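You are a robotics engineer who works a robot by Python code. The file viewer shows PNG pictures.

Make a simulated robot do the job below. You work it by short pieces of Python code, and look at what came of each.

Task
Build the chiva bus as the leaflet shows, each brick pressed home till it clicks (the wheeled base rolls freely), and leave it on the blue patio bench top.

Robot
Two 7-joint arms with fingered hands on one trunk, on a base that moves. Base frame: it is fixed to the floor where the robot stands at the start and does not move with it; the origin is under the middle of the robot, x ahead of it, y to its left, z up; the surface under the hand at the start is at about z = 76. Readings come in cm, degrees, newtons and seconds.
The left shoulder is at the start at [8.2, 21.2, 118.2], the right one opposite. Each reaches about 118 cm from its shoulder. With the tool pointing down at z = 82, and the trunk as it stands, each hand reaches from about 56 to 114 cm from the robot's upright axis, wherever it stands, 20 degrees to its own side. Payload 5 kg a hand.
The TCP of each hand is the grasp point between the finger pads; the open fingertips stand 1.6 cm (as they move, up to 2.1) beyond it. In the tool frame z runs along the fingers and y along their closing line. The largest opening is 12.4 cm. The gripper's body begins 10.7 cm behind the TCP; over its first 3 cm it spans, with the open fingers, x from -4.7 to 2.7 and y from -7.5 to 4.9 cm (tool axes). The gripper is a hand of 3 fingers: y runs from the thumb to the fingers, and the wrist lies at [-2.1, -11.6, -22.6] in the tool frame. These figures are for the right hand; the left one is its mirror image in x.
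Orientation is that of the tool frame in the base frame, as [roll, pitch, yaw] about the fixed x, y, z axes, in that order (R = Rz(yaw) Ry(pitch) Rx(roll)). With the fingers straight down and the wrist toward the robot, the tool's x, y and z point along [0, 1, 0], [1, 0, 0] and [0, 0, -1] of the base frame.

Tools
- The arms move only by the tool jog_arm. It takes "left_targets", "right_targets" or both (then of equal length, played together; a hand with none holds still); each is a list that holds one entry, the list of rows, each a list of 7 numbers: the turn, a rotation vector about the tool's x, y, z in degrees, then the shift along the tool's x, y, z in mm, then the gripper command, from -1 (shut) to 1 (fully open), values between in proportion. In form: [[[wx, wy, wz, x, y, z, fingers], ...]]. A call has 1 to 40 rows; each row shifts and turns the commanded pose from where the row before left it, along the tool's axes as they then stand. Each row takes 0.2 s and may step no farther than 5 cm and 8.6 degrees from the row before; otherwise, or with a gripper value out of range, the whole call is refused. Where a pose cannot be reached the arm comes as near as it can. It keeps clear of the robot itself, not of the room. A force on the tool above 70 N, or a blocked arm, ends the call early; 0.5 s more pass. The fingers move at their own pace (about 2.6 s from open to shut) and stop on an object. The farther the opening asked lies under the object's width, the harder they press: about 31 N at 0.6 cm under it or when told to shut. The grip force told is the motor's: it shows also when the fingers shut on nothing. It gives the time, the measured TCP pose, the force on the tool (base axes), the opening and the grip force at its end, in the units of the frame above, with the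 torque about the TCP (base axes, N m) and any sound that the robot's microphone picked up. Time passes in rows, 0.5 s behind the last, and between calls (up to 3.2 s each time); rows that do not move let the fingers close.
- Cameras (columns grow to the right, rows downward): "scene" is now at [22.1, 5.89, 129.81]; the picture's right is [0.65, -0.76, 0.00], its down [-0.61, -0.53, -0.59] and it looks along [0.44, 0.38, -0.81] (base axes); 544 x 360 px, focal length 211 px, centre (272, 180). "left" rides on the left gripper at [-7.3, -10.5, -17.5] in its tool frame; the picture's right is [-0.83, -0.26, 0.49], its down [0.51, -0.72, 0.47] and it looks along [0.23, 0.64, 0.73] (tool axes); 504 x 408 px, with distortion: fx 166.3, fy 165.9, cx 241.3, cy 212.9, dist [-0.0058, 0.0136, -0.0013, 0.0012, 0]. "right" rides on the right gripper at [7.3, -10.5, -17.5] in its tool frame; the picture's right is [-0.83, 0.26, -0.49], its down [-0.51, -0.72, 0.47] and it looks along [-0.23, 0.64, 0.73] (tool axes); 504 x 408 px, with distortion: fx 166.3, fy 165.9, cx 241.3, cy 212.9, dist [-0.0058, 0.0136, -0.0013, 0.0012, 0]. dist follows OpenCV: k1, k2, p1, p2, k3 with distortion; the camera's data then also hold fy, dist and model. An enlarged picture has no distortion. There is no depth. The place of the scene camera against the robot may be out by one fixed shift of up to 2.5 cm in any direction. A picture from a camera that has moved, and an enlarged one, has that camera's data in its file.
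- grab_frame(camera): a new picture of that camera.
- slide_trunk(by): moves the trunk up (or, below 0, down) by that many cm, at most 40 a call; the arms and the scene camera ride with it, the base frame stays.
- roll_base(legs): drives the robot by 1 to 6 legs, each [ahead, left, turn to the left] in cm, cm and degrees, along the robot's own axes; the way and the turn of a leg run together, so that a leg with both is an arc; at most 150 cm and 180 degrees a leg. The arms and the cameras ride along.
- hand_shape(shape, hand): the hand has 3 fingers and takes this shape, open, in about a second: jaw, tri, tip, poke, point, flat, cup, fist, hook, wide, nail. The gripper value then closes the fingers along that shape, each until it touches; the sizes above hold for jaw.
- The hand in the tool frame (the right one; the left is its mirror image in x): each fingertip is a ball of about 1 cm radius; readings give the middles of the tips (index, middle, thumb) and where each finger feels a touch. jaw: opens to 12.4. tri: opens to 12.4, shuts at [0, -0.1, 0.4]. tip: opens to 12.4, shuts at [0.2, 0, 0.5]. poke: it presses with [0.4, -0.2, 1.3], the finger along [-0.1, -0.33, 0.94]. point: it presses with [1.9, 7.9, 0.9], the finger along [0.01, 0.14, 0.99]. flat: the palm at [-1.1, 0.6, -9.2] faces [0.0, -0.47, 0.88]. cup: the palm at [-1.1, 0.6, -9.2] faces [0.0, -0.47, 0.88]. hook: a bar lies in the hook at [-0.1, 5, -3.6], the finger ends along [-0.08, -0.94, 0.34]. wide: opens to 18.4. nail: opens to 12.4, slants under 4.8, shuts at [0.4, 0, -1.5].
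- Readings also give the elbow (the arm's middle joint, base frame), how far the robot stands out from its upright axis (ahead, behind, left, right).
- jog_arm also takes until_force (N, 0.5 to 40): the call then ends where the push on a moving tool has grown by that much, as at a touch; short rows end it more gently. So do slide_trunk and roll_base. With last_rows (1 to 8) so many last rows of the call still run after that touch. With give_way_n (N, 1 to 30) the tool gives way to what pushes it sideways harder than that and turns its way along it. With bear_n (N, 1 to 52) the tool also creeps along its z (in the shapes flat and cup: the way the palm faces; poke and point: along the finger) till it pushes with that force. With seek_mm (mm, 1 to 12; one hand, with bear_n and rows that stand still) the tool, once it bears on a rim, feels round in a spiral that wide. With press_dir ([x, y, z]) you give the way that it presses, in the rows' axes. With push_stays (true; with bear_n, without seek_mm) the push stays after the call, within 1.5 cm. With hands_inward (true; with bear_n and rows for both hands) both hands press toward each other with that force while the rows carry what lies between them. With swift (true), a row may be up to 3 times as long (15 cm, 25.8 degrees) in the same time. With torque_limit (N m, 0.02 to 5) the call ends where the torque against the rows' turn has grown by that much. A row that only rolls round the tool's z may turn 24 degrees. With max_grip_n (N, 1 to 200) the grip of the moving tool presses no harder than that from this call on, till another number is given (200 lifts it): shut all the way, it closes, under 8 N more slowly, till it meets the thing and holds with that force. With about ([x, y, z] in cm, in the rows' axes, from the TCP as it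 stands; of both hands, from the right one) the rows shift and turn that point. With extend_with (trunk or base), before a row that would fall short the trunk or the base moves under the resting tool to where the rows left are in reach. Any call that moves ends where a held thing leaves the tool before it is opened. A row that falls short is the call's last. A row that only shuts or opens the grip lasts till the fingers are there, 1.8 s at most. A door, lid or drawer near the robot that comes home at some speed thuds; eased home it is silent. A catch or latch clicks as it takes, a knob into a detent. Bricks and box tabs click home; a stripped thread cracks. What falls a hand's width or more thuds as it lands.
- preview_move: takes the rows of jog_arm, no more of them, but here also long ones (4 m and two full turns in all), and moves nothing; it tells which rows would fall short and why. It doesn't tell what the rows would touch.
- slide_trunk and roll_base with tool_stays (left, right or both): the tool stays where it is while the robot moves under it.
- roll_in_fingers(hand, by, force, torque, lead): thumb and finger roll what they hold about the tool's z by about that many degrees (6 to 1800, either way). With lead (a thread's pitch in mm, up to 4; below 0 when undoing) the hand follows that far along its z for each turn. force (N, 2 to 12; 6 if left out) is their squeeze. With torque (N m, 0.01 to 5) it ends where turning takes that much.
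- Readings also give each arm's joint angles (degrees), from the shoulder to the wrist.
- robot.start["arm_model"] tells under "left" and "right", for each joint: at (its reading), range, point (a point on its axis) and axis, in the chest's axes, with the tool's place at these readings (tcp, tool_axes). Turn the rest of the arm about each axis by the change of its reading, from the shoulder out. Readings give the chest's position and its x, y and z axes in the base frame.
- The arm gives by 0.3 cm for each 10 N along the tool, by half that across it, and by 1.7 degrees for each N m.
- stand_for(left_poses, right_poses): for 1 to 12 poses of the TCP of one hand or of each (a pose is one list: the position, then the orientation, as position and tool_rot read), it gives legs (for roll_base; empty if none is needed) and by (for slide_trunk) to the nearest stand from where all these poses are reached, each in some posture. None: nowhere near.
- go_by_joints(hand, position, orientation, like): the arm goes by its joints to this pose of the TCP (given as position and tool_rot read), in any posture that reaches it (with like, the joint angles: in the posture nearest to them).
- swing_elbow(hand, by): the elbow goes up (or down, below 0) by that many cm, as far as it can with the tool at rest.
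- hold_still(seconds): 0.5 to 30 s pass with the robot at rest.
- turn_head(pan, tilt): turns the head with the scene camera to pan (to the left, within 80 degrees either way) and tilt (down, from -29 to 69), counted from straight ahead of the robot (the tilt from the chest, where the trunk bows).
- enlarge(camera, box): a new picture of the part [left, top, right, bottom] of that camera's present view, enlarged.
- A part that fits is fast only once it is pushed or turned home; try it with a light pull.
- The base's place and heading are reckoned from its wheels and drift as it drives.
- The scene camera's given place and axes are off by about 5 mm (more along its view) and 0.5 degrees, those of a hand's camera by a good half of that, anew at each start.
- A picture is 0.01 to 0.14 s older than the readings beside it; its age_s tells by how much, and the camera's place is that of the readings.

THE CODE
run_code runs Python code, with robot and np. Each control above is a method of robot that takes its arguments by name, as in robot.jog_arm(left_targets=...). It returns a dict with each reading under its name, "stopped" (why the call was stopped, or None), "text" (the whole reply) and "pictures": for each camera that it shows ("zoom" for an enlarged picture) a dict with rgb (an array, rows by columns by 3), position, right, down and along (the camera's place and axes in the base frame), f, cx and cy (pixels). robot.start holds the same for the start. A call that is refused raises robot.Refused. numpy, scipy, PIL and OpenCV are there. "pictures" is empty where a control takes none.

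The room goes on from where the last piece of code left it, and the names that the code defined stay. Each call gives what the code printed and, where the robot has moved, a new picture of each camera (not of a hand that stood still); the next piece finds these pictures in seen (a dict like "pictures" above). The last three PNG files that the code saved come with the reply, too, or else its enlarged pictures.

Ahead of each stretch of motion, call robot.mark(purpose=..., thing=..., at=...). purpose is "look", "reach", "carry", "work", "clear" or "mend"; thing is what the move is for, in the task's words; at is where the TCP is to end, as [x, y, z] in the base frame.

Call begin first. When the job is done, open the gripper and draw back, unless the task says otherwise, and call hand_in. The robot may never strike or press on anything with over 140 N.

Request:
begin()

```text
The code runs in /workdir/runs/start0.
time: 0.0
left_position: [57.99, 59.84, 99.53]
left_tool_rot: [180.0, 0.1, 89.9]
left_force: [-0.6, -0.4, 0.0]
left_torque: [0.02, -0.02, 0.04]
left_gripper_width: 12.35
left_grip_force: 0.0
left_shape: jaw
left_fingertips: [[-0.9, 7.07, 0.4], [1.64, 7.03, 0.5], [0.09, -7.18, 0.2]]
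left_joint angles: [29.6, 60.0, 33.1, 114.4, 65.2, -91.3, 6.2]
left_elbow: [10.6, 63.66, 95.64]
right_position: [69.22, 3.61, 98.8]
right_tool_rot: [-180.0, 0.1, 90.0]
right_force: [0.3, 0.4, 0.4]
right_torque: [0.01, 0.0, 0.03]
right_gripper_width: 12.38
right_grip_force: 0.0
right_shape: jaw
right_fingertips: [[0.89, 7.07, 0.4], [-1.59, 7.08, 0.44], [0.01, -7.25, 0.24]]
right_joint angles: [87.7, 16.8, -47.9, 116.8, 28.4, -115.2, 57.7]
right_elbow: [48.42, -32.33, 94.4]
trunk travel left (down, up): [-37.6, 18.8]
robot x, y, heading: [-0.17, -0.39, -0.2]
stands out: [78.8, 27.8, 72.2, 41.0]
chest position: [6.32, 0.01, 119.15]
chest axes: [[0.8557, 0.0, -0.5175], [0.0, 1.0, 0.0], [0.5175, 0.0, 0.8557]]
head pan, tilt: [40.8, 54.0]
at 0 s; pictures: scene, right, left
```

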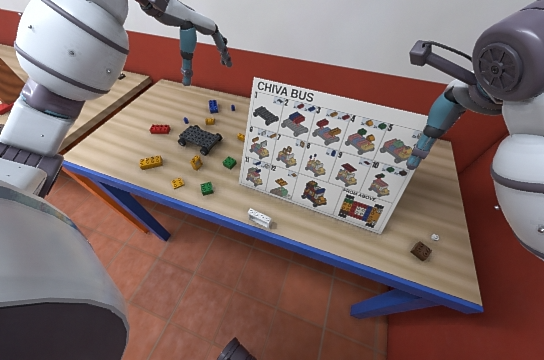

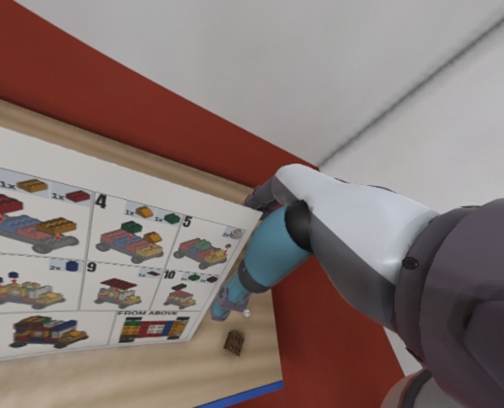

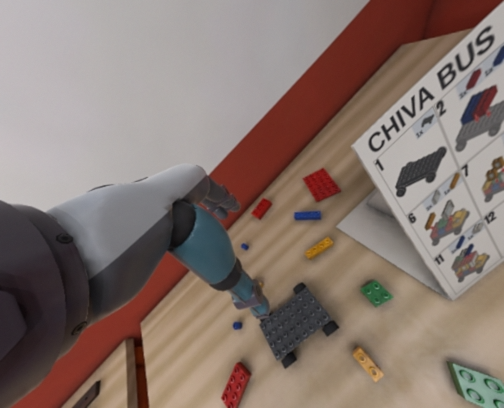

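```python
print(robot.start.keys())
for k,v in robot.start['pictures'].items():
    print(k,{a:b for a,b in v.items() if a!='rgb'})
r=robot.enlarge(camera='scene',box=[235,70,435,240])
print(r['text'])
print({a:b for a,b in r['pictures']['zoom'].items() if a!='rgb'}, r['pictures']['zoom']['rgb'].shape)
```

```text
dict_keys(['stopped', 'text', 'time', 'left_position', 'left_tool_rot', 'left_force', 'left_torque', 'left_gripper_width', 'left_grip_force', 'left_shape', 'left_fingertips', 'left_joint angles', 'left_elbow', 'right_position', 'right_tool_rot', 'right_force', 'right_torque', 'right_gripper_width', 'right_grip_force', 'right_shape', 'right_fingertips', 'right_joint angles', 'right_elbow', 'trunk travel left (down, up)', 'robot x, y, heading', 'stands out', 'chest position', 'chest axes', 'head pan, tilt', 'pictures', 'arm_model'])
scene {'position': array([ 22.1 ,   5.89, 129.81]), 'right': array([ 0.654 , -0.7565,  0.    ]), 'down': array([-0.6119, -0.529 , -0.588 ]), 'along': array([ 0.4448,  0.3845, -0.8089]), 'f': 211.4, 'cx': 272.0, 'cy': 180.0, 'age_s': 0.057}
right {'position': array([ 58.68,  10.85, 116.22]), 'right': array([ 0.2601, -0.8305,  0.4925]), 'down': array([-0.722 , -0.506 , -0.4719]), 'along': array([ 0.6412, -0.2329, -0.7312]), 'f': 166.3, 'cx': 241.3, 'cy': 212.9, 'fy': 165.9, 'dist': array([-0.0058,  0.0136, -0.0013,  0.0012,  0.    ]), 'model': 'radial', 'age_s': 0.028}
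left {'position': array([ 47.25,  52.67, 117.17]), 'right': array([-0.2609, -0.8297, -0.4935]), 'down': array([-0.7214,  0.5073, -0.4714]), 'along': array([ 0.6414,  0.233 , -0.731 ]), 'f': 166.3, 'cx': 241.3, 'cy': 212.9, 'fy': 165.9, 'dist': array([-0.0058,  0.0136, -0.0013,  0.0012,  0.    ]), 'model': 'radial', 'age_s': 0.053}
2.12 times; it has an f, cx and cy of its own
{'position': array([ 22.1 ,   5.89, 129.81]), 'right': array([ 0.654 , -0.7565,  0.    ]), 'down': array([-0.6119, -0.529 , -0.588 ]), 'along': array([ 0.4448,  0.3845, -0.8089]), 'f': 447.7, 'cx': 138.6, 'cy': 232.9, 'age_s': 0.057} (360, 544, 3)
at 0 s; pictures: 002_zoom.png
```

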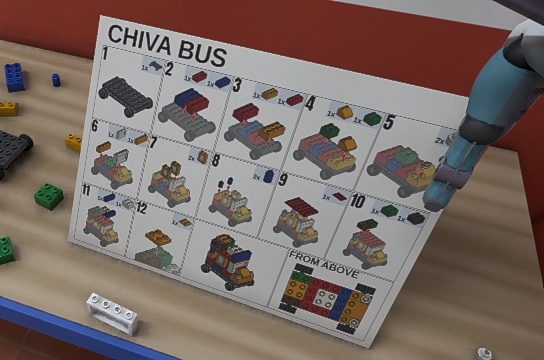

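```python
import cv2, os
from PIL import Image
def save(name,rgb): Image.fromarray(np.asarray(rgb).astype(np.uint8)).save(name)
def Z(cam,box):
    r=robot.enlarge(camera=cam,box=list(box)); return r['pictures']['zoom']
def ray(p,u,v):
    x=(u-p['cx'])/p['f']; y=(v-p['cy'])/p.get('fy',p['f'])
    if 'dist' in p:
        K=np.array([[p['f'],0,p['cx']],[0,p['fy'],p['cy']],[0,0,1.]])
        x,y=cv2.undistortPoints(np.array([[[u,v]]],float),K,np.array(p['dist'],float))[0,0]
    d=np.array(p['along'])+x*np.array(p['right'])+y*np.array(p['down'])
    return d/np.linalg.norm(d)
def hit(p,u,v,z):
    d=ray(p,u,v); o=np.array(p['position']); return o+d*(z-o[2])/d[2]
def proj(p,P):
    P=np.atleast_2d(np.array(P,float))-np.array(p['position'])
    A=np.linalg.inv(np.array([p['right'],p['down'],p['along']]).T)
    c=P@A.T
    x=c[:,0]/c[:,2]; y=c[:,1]/c[:,2]
    if 'dist' in p:
        k1,k2,p1,p2,k3=p['dist']; r2=x*x+y*y; g=1+k1*r2+k2*r2*r2
        x,y=x*g+2*p1*x*y+p2*(r2+2*x*x), y*g+p1*(r2+2*y*y)+2*p2*x*y
    return np.stack([p['cx']+p['f']*x,p['cy']+p.get('fy',p['f'])*y],1)
zs=[]
for b in [[245,88,335,148],[310,98,400,158],[240,125,330,185]]:
    zs.append(Z('scene',b))
```

```text
at 0 s; pictures: 003_zoom.png, 004_zoom.png, 005_zoom.png
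```

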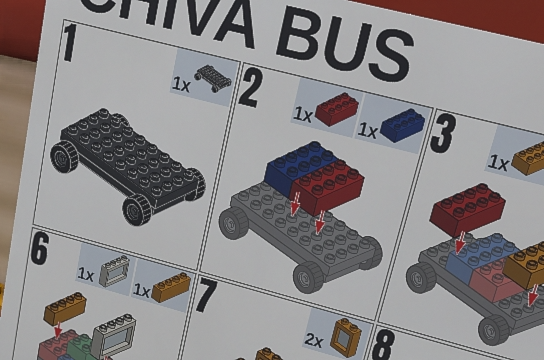

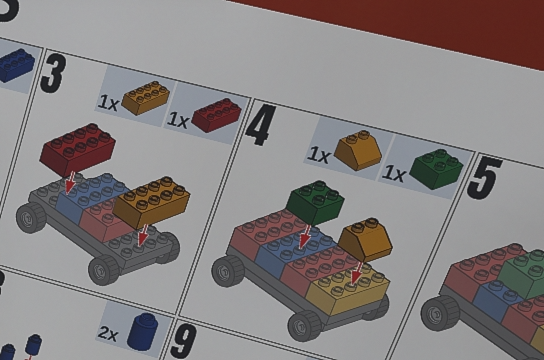

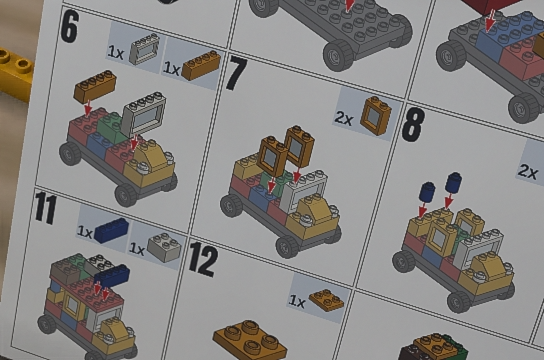

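```python
def mosaic(cam,box,S=6,W=544,H=360):
    # returns image at S x of the box in view-pixel coordinates (undistorted pinhole)
    base=robot.grab_frame(camera=cam)['pictures'][cam]
    tw=W/S; th=H/S
    out=np.zeros((int((box[3]-box[1])*S),int((box[2]-box[0])*S),3),np.uint8)
    xs=np.arange(box[0],box[2],tw-4); ys=np.arange(box[1],box[3],th-4)
    for y in ys:
        for x in xs:
            x0=int(min(x,W-tw)); y0=int(min(y,H-th))
            z=Z(cam,[x0,y0,int(x0+tw),int(y0+th)])
            s=z['f']/base['f']
            # out pixel -> view pixel -> zoom pixel
            M=np.array([[s/S,0,(box[0]-base['cx'])*s+z['cx']],[0,s/S,(box[1]-base['cy'])*s+z['cy']]])
            w=cv2.warpAffine(z['rgb'],M,(out.shape[1],out.shape[0]),flags=cv2.INTER_CUBIC|cv2.WARP_INVERSE_MAP)
            m=cv2.warpAffine(np.ones(z['rgb'].shape[:2],np.uint8),M,(out.shape[1],out.shape[0]),flags=cv2.INTER_NEAREST|cv2.WARP_INVERSE_MAP)
            m=cv2.erode(m,np.ones((5,5),np.uint8))>0
            out[m]=w[m]
    p=dict(base); p['rgb']=out; p['f']=base['f']*S; p['cx']=(base['cx']-box[0])*S; p['cy']=(base['cy']-box[1])*S
    p.pop('dist',None); p.pop('fy',None)
    return p
L=mosaic('scene',[232,70,440,240])
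save('leaf.png',L['rgb']); print(L['rgb'].shape)
```

```text
(1020, 1248, 3)
at 0 s; pictures: leaf.png
```

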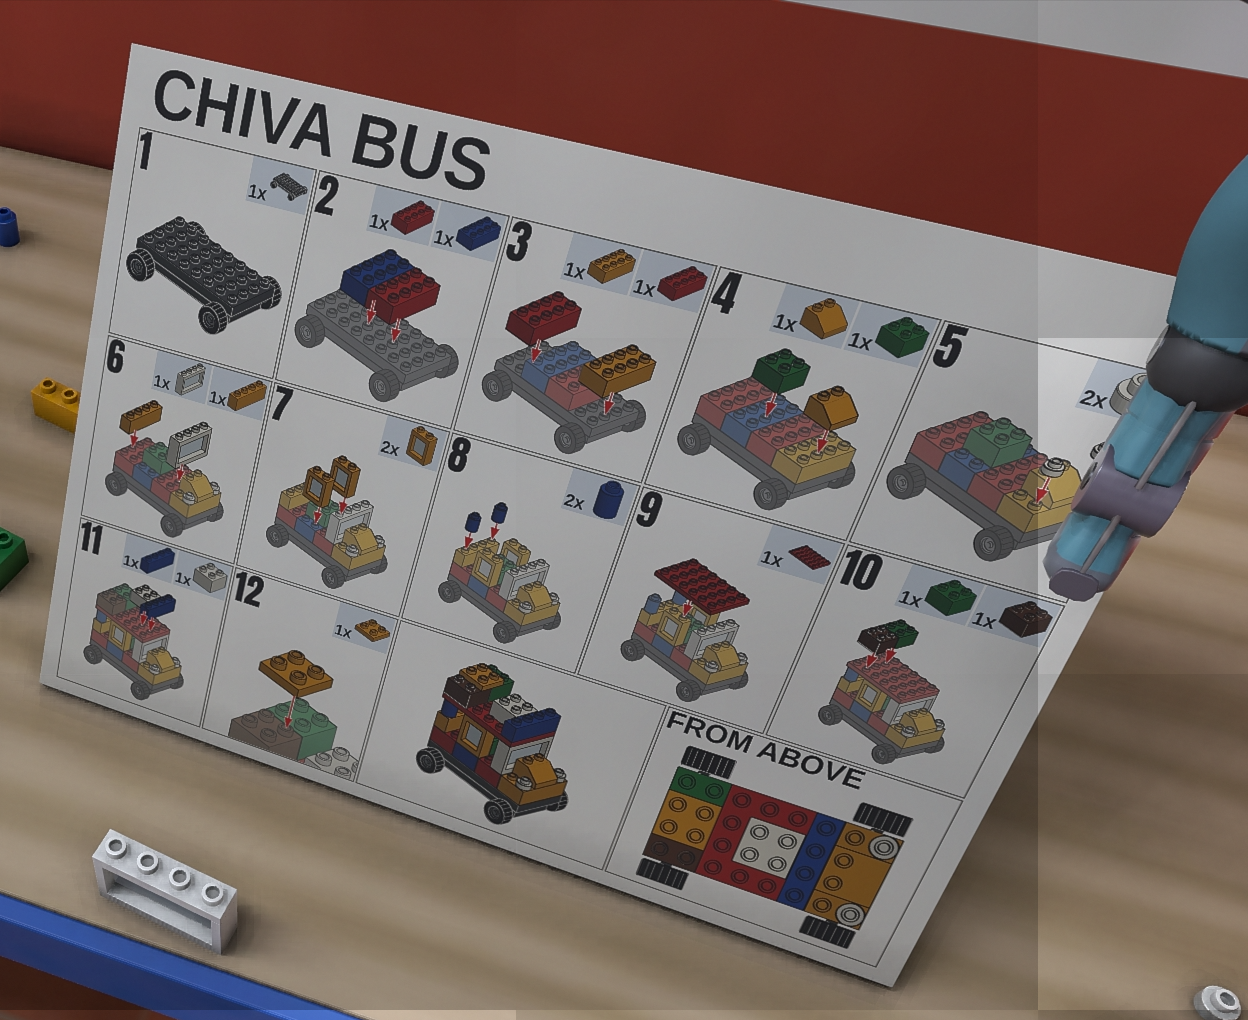

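```python
def inter(a,b,c,d):
    l1=np.cross([*a,1],[*b,1]); l2=np.cross([*c,1],[*d,1]); x=np.cross(l1,l2); return x[:2]/x[2]
TR=inter((132,44),(1170,276),(893,986),(1103,597)); print(TR)
src=np.float32([(132,44),TR,(893,986),(42,683)])
Wd,Hd=2800,1980
Hm=cv2.getPerspectiveTransform(src,np.float32([(0,0),(Wd,0),(Wd,Hd),(0,Hd)]))
R=cv2.warpPerspective(L['rgb'],Hm,(Wd,Hd),flags=cv2.INTER_CUBIC)
R=np.clip((R/255.)**0.75*300,0,255).astype(np.uint8)
save('r1.png',R[200:850,50:1700]); save('r2.png',R[200:850,1600:2800]); save('r3.png',R[780:1400,50:1700])
```

```text
[1264.84640068  297.19881017]
at 0 s; pictures: r1.png, r2.png, r3.png
```

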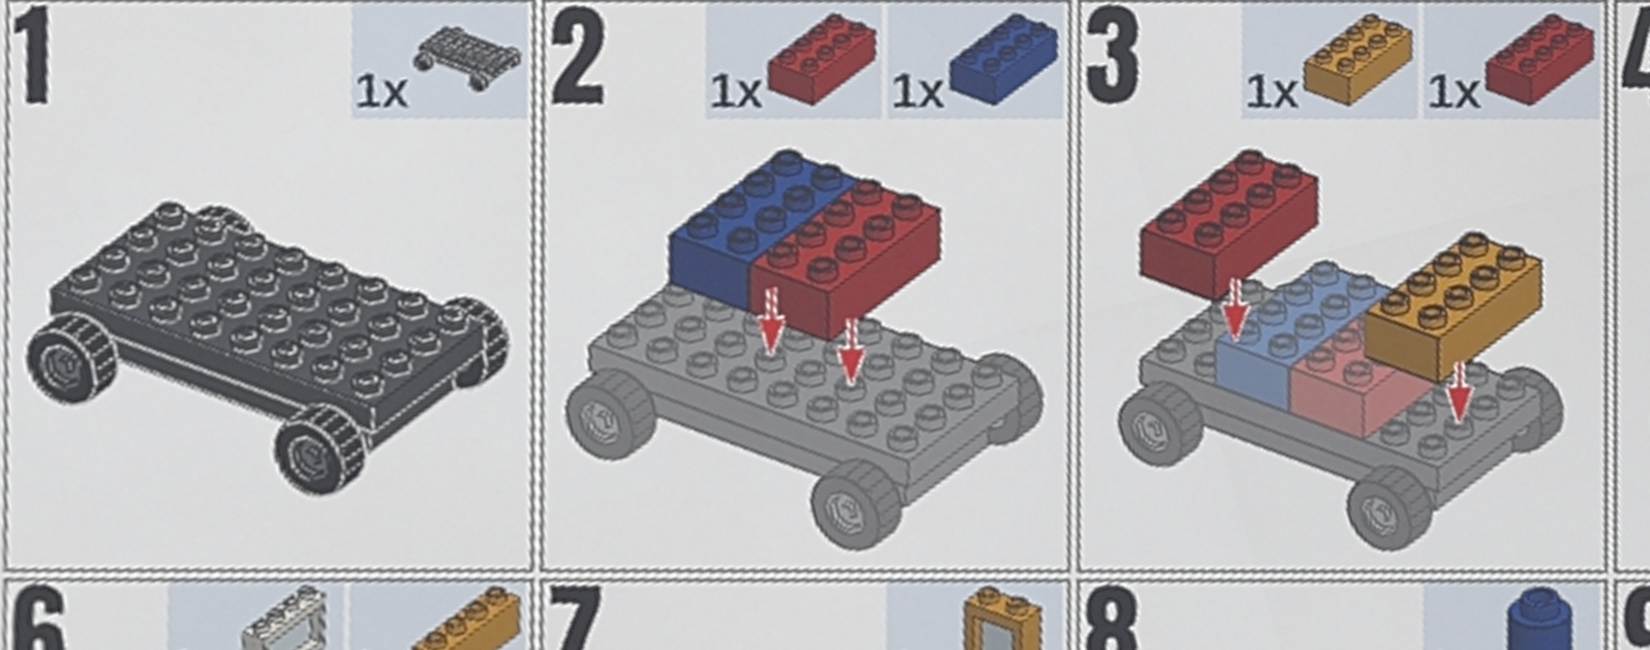

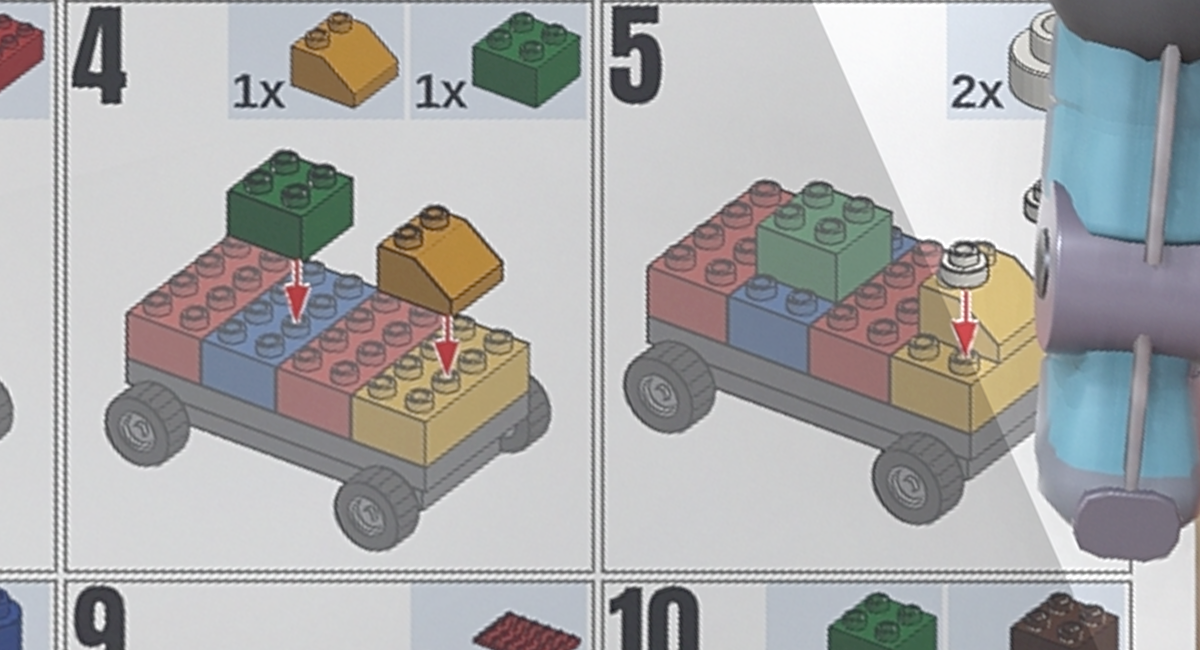

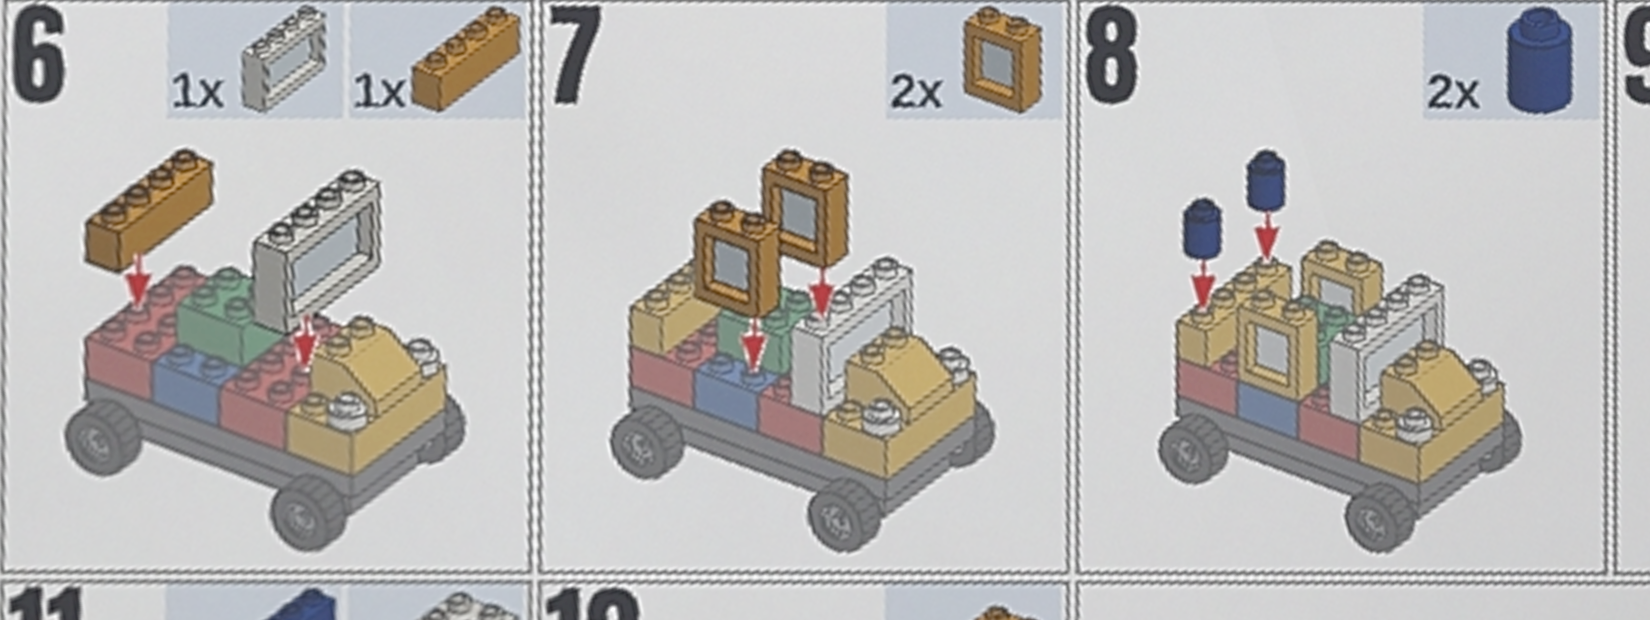

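```python
save('r4.png',R[780:1400,1600:2800]); save('r5.png',R[1340:1980,50:1300]); save('r6.png',R[1340:1980,1150:2800])
```

```text
at 0 s; pictures: r4.png, r5.png, r6.png
```

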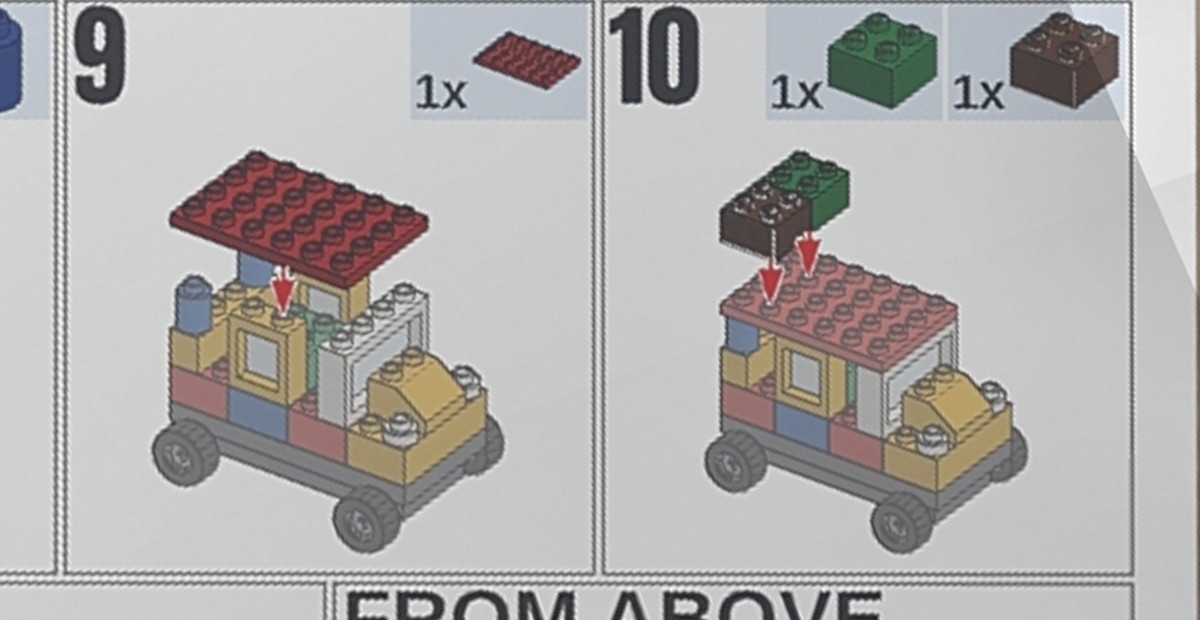

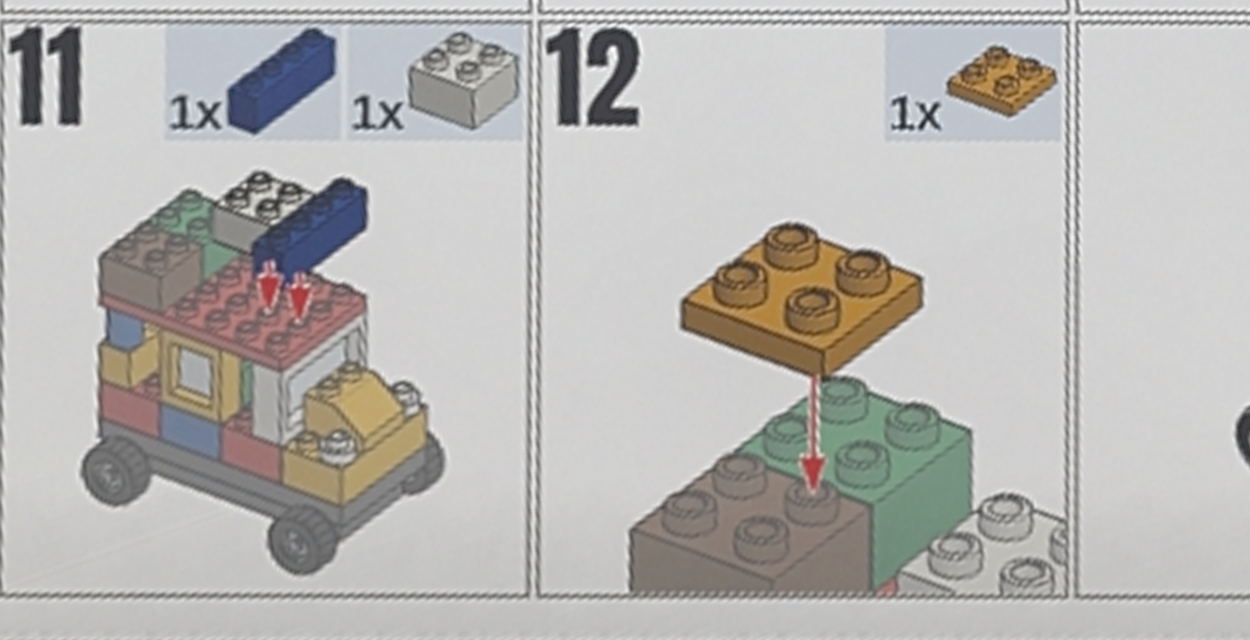

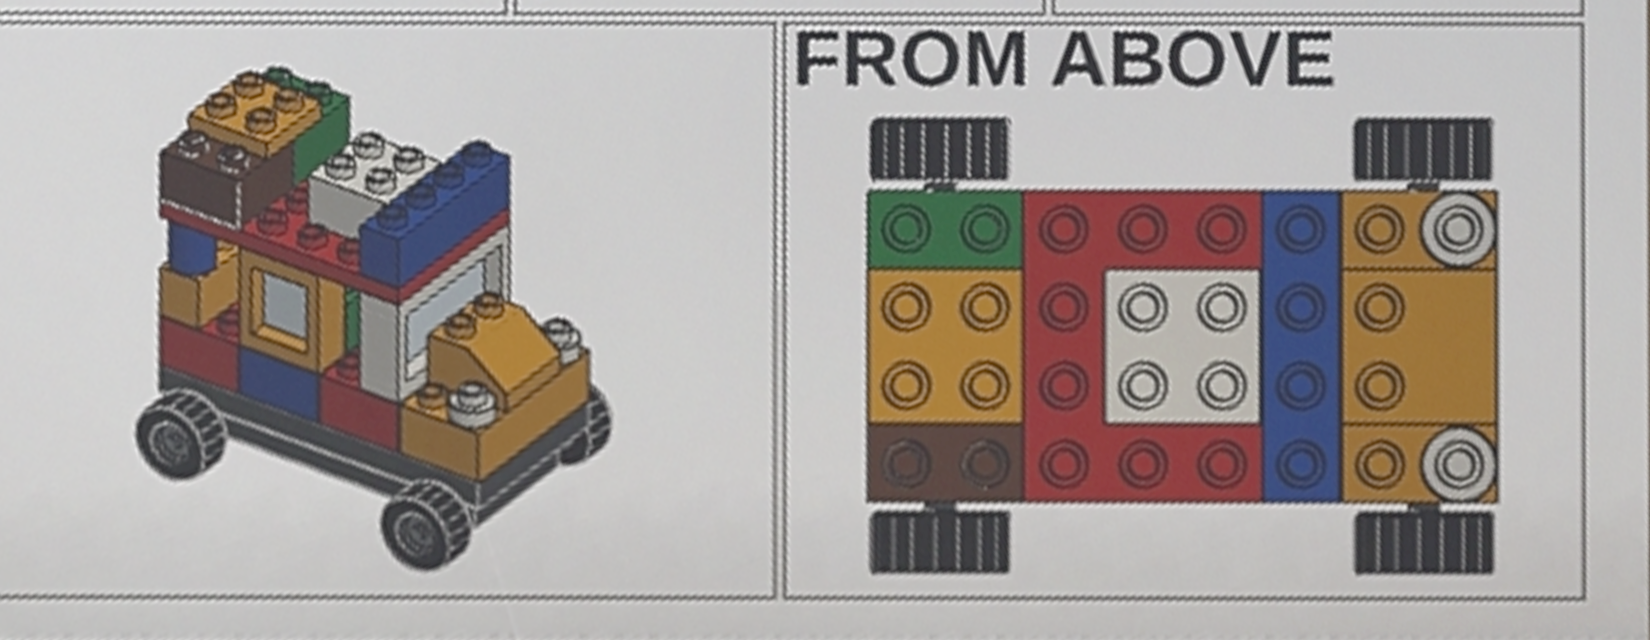

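```python
M1=mosaic('scene',[100,70,280,235])
save('m1.png',M1['rgb'])
M2=mosaic('scene',[380,190,490,300])
save('m2.png',M2['rgb'])
```

```text
at 0 s; pictures: m1.png, m2.png
```

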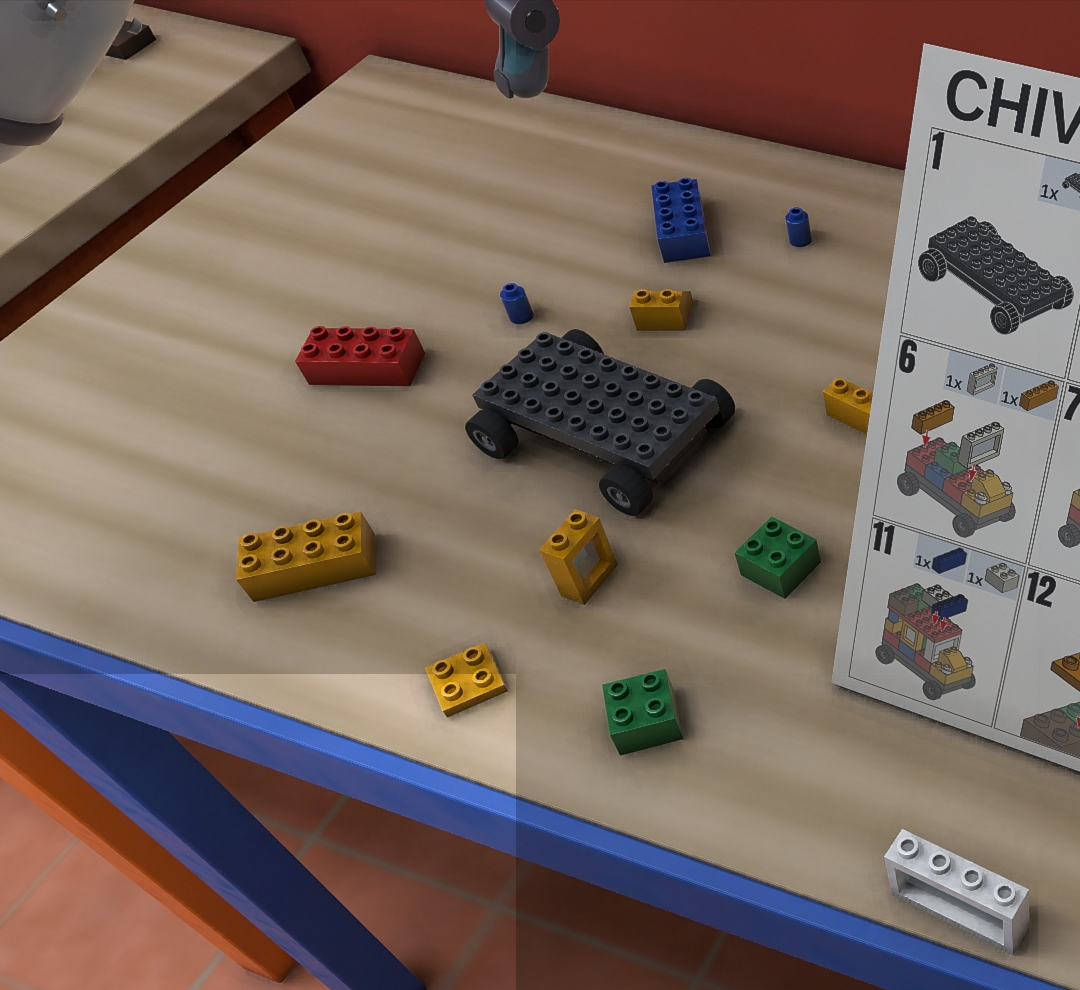

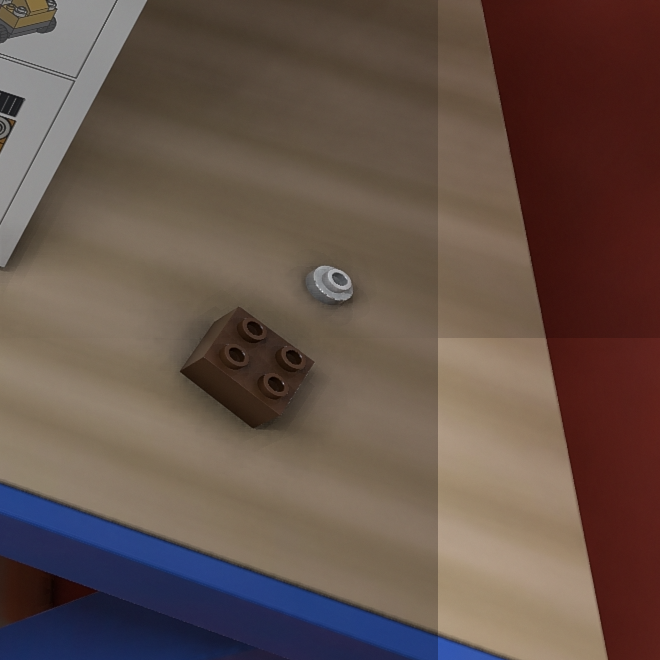

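```python
def mosaic(cam,box,S=6):
    base=robot.grab_frame(camera=cam)['pictures'][cam]
    H,W=base['rgb'].shape[:2]
    tw=W/S; th=H/S
    out=np.zeros((int((box[3]-box[1])*S),int((box[2]-box[0])*S),3),np.uint8)
    nx=max(1,int(np.ceil((box[2]-box[0]-6)/(tw-6)))); ny=max(1,int(np.ceil((box[3]-box[1]-6)/(th-6))))
    xs=np.linspace(box[0],max(box[0],box[2]-tw),nx); ys=np.linspace(box[1],max(box[1],box[3]-th),ny)
    p=dict(base); p['f']=base['f']*S; p['cx']=(base['cx']-box[0])*S; p['cy']=(base['cy']-box[1])*S
    p.pop('dist',None); p.pop('fy',None)
    Kp=np.array([[p['f'],0,p['cx']],[0,p['f'],p['cy']],[0,0,1]])
    Ap=np.array([p['right'],p['down'],p['along']]).T
    for y in ys:
        for x in xs:
            x0=int(max(0,min(x,W-tw))); y0=int(max(0,min(y,H-th)))
            z=Z(cam,[x0,y0,int(x0+tw),int(y0+th)])
            Kz=np.array([[z['f'],0,z['cx']],[0,z.get('fy',z['f']),z['cy']],[0,0,1]])
            Az=np.array([z['right'],z['down'],z['along']]).T
            M=Kz@np.linalg.inv(Az)@Ap@np.linalg.inv(Kp)
            w=cv2.warpPerspective(z['rgb'],M,(out.shape[1],out.shape[0]),flags=cv2.INTER_CUBIC|cv2.WARP_INVERSE_MAP)
            m=cv2.warpPerspective(np.ones(z['rgb'].shape[:2],np.uint8),M,(out.shape[1],out.shape[0]),flags=cv2.INTER_NEAREST|cv2.WARP_INVERSE_MAP)
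            m=cv2.erode(m,np.ones((5,5),np.uint8))>0
            out[m]=w[m]
    p['rgb']=out
    return p
ML=mosaic('left',[190,130,504,408],S=4)
save('ml.png',ML['rgb'])
MR=mosaic('right',[100,150,330,408],S=4)
save('mr.png',MR['rgb'])
```

```text
at 0 s; pictures: ml.png, mr.png
```

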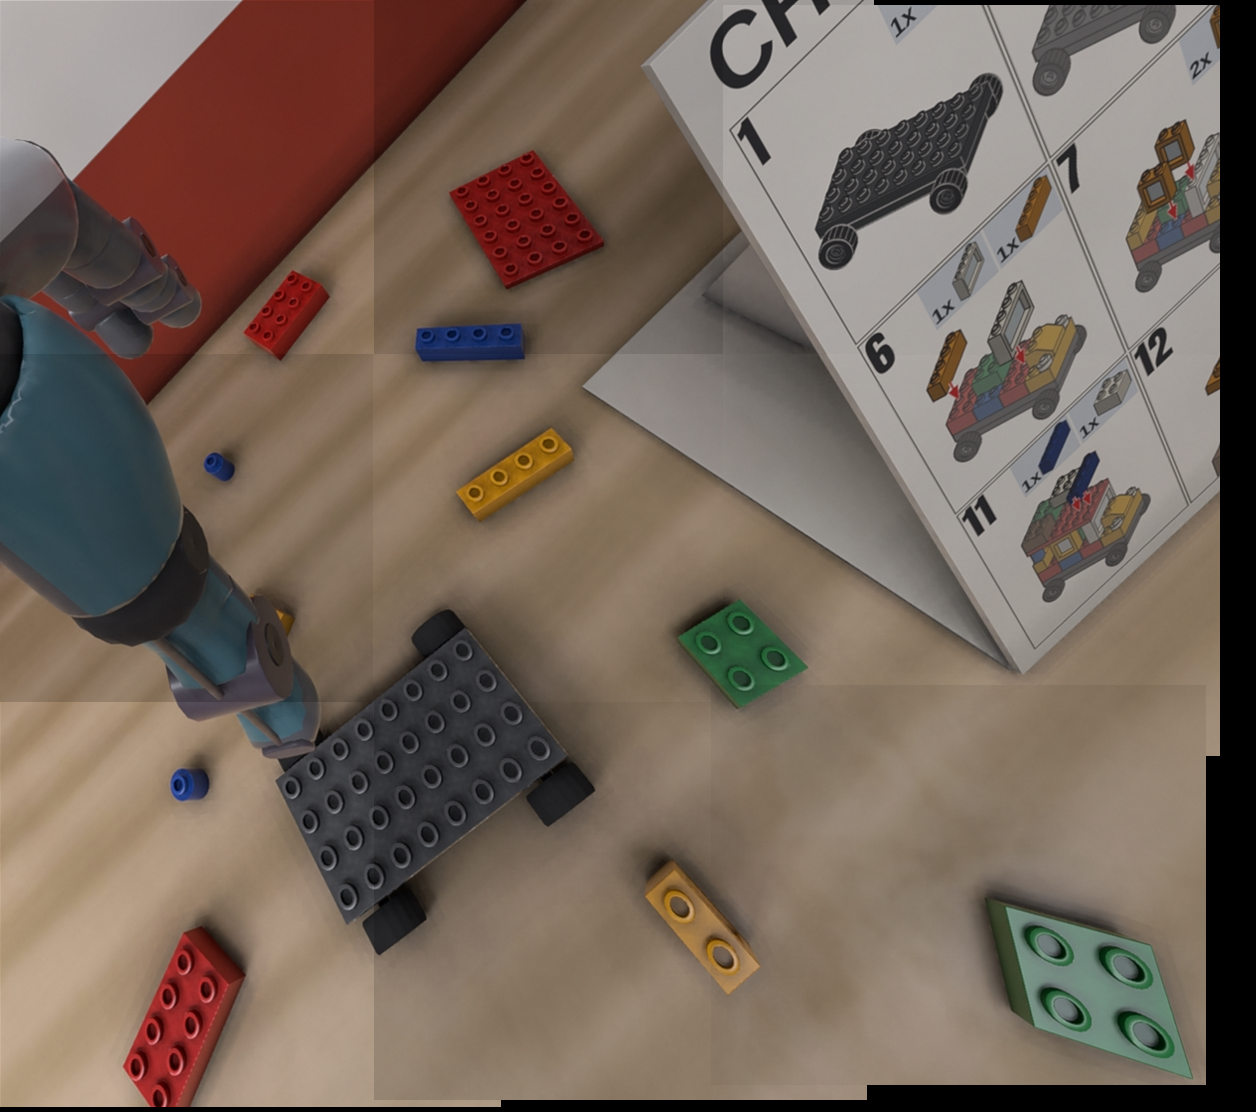

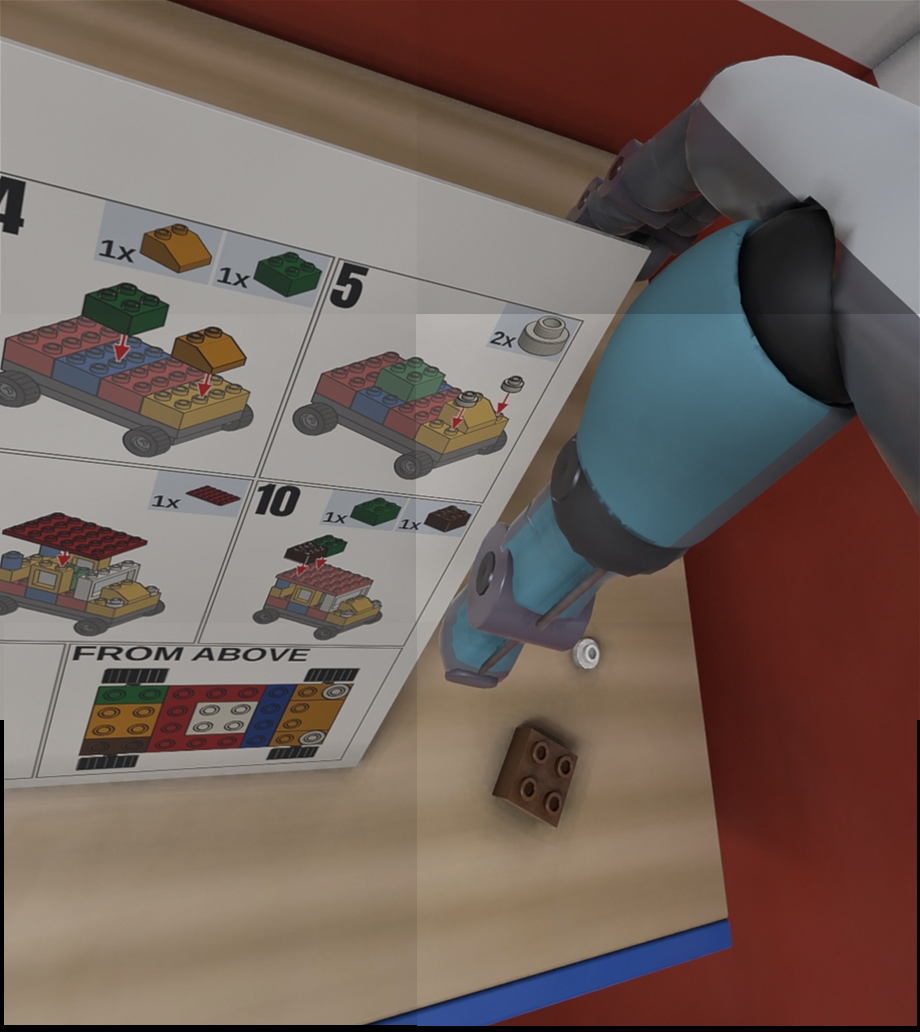

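```python
def topview(p,xr,yr,z,res=10):
    # image: up = +x, left = +y ; res px per cm
    H=int((xr[1]-xr[0])*res); W=int((yr[1]-yr[0])*res)
    X=xr[1]-(np.arange(H)+.5)/res; Y=yr[1]-(np.arange(W)+.5)/res
    XX,YY=np.meshgrid(X,Y,indexing='ij')
    P=np.stack([XX.ravel(),YY.ravel(),np.full(XX.size,z)],1)
    uv=proj(p,P)
    beh=((P-p['position'])@np.array(p['along']))<=1
    uv[beh]=-10
    uv=uv.reshape(H,W,2).astype(np.float32)-0.5
    return cv2.remap(p['rgb'],uv[...,0],uv[...,1],cv2.INTER_CUBIC)
def grid(img,xr,yr,res,step=10):
    img=img.copy()
    for x in np.arange(np.ceil(xr[0]/step)*step,xr[1],step):
        v=int((xr[1]-x)*res); cv2.line(img,(0,v),(img.shape[1],v),(0,255,255),1); cv2.putText(img,f'{x:.0f}',(2,v-2),0,.5,(255,255,0),1)
    for y in np.arange(np.ceil(yr[0]/step)*step,yr[1],step):
        u=int((yr[1]-y)*res); cv2.line(img,(u,0),(u,img.shape[0]),(0,255,255),1); cv2.putText(img,f'{y:.0f}',(u+2,12),0,.5,(255,255,0),1)
    return img
S0=mosaic('scene',[0,0,544,360],S=3)
xr=(10,120); yr=(-40,120)
save('t1.png',grid(topview(S0,xr,yr,76,8),xr,yr,8))
L0=mosaic('left',[0,0,504,408],S=3)
save('t2.png',grid(topview(L0,xr,yr,76,8),xr,yr,8))
save('s0.png',S0['rgb'])
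```

```text
at 0 s; pictures: t1.png, t2.png, s0.png
```

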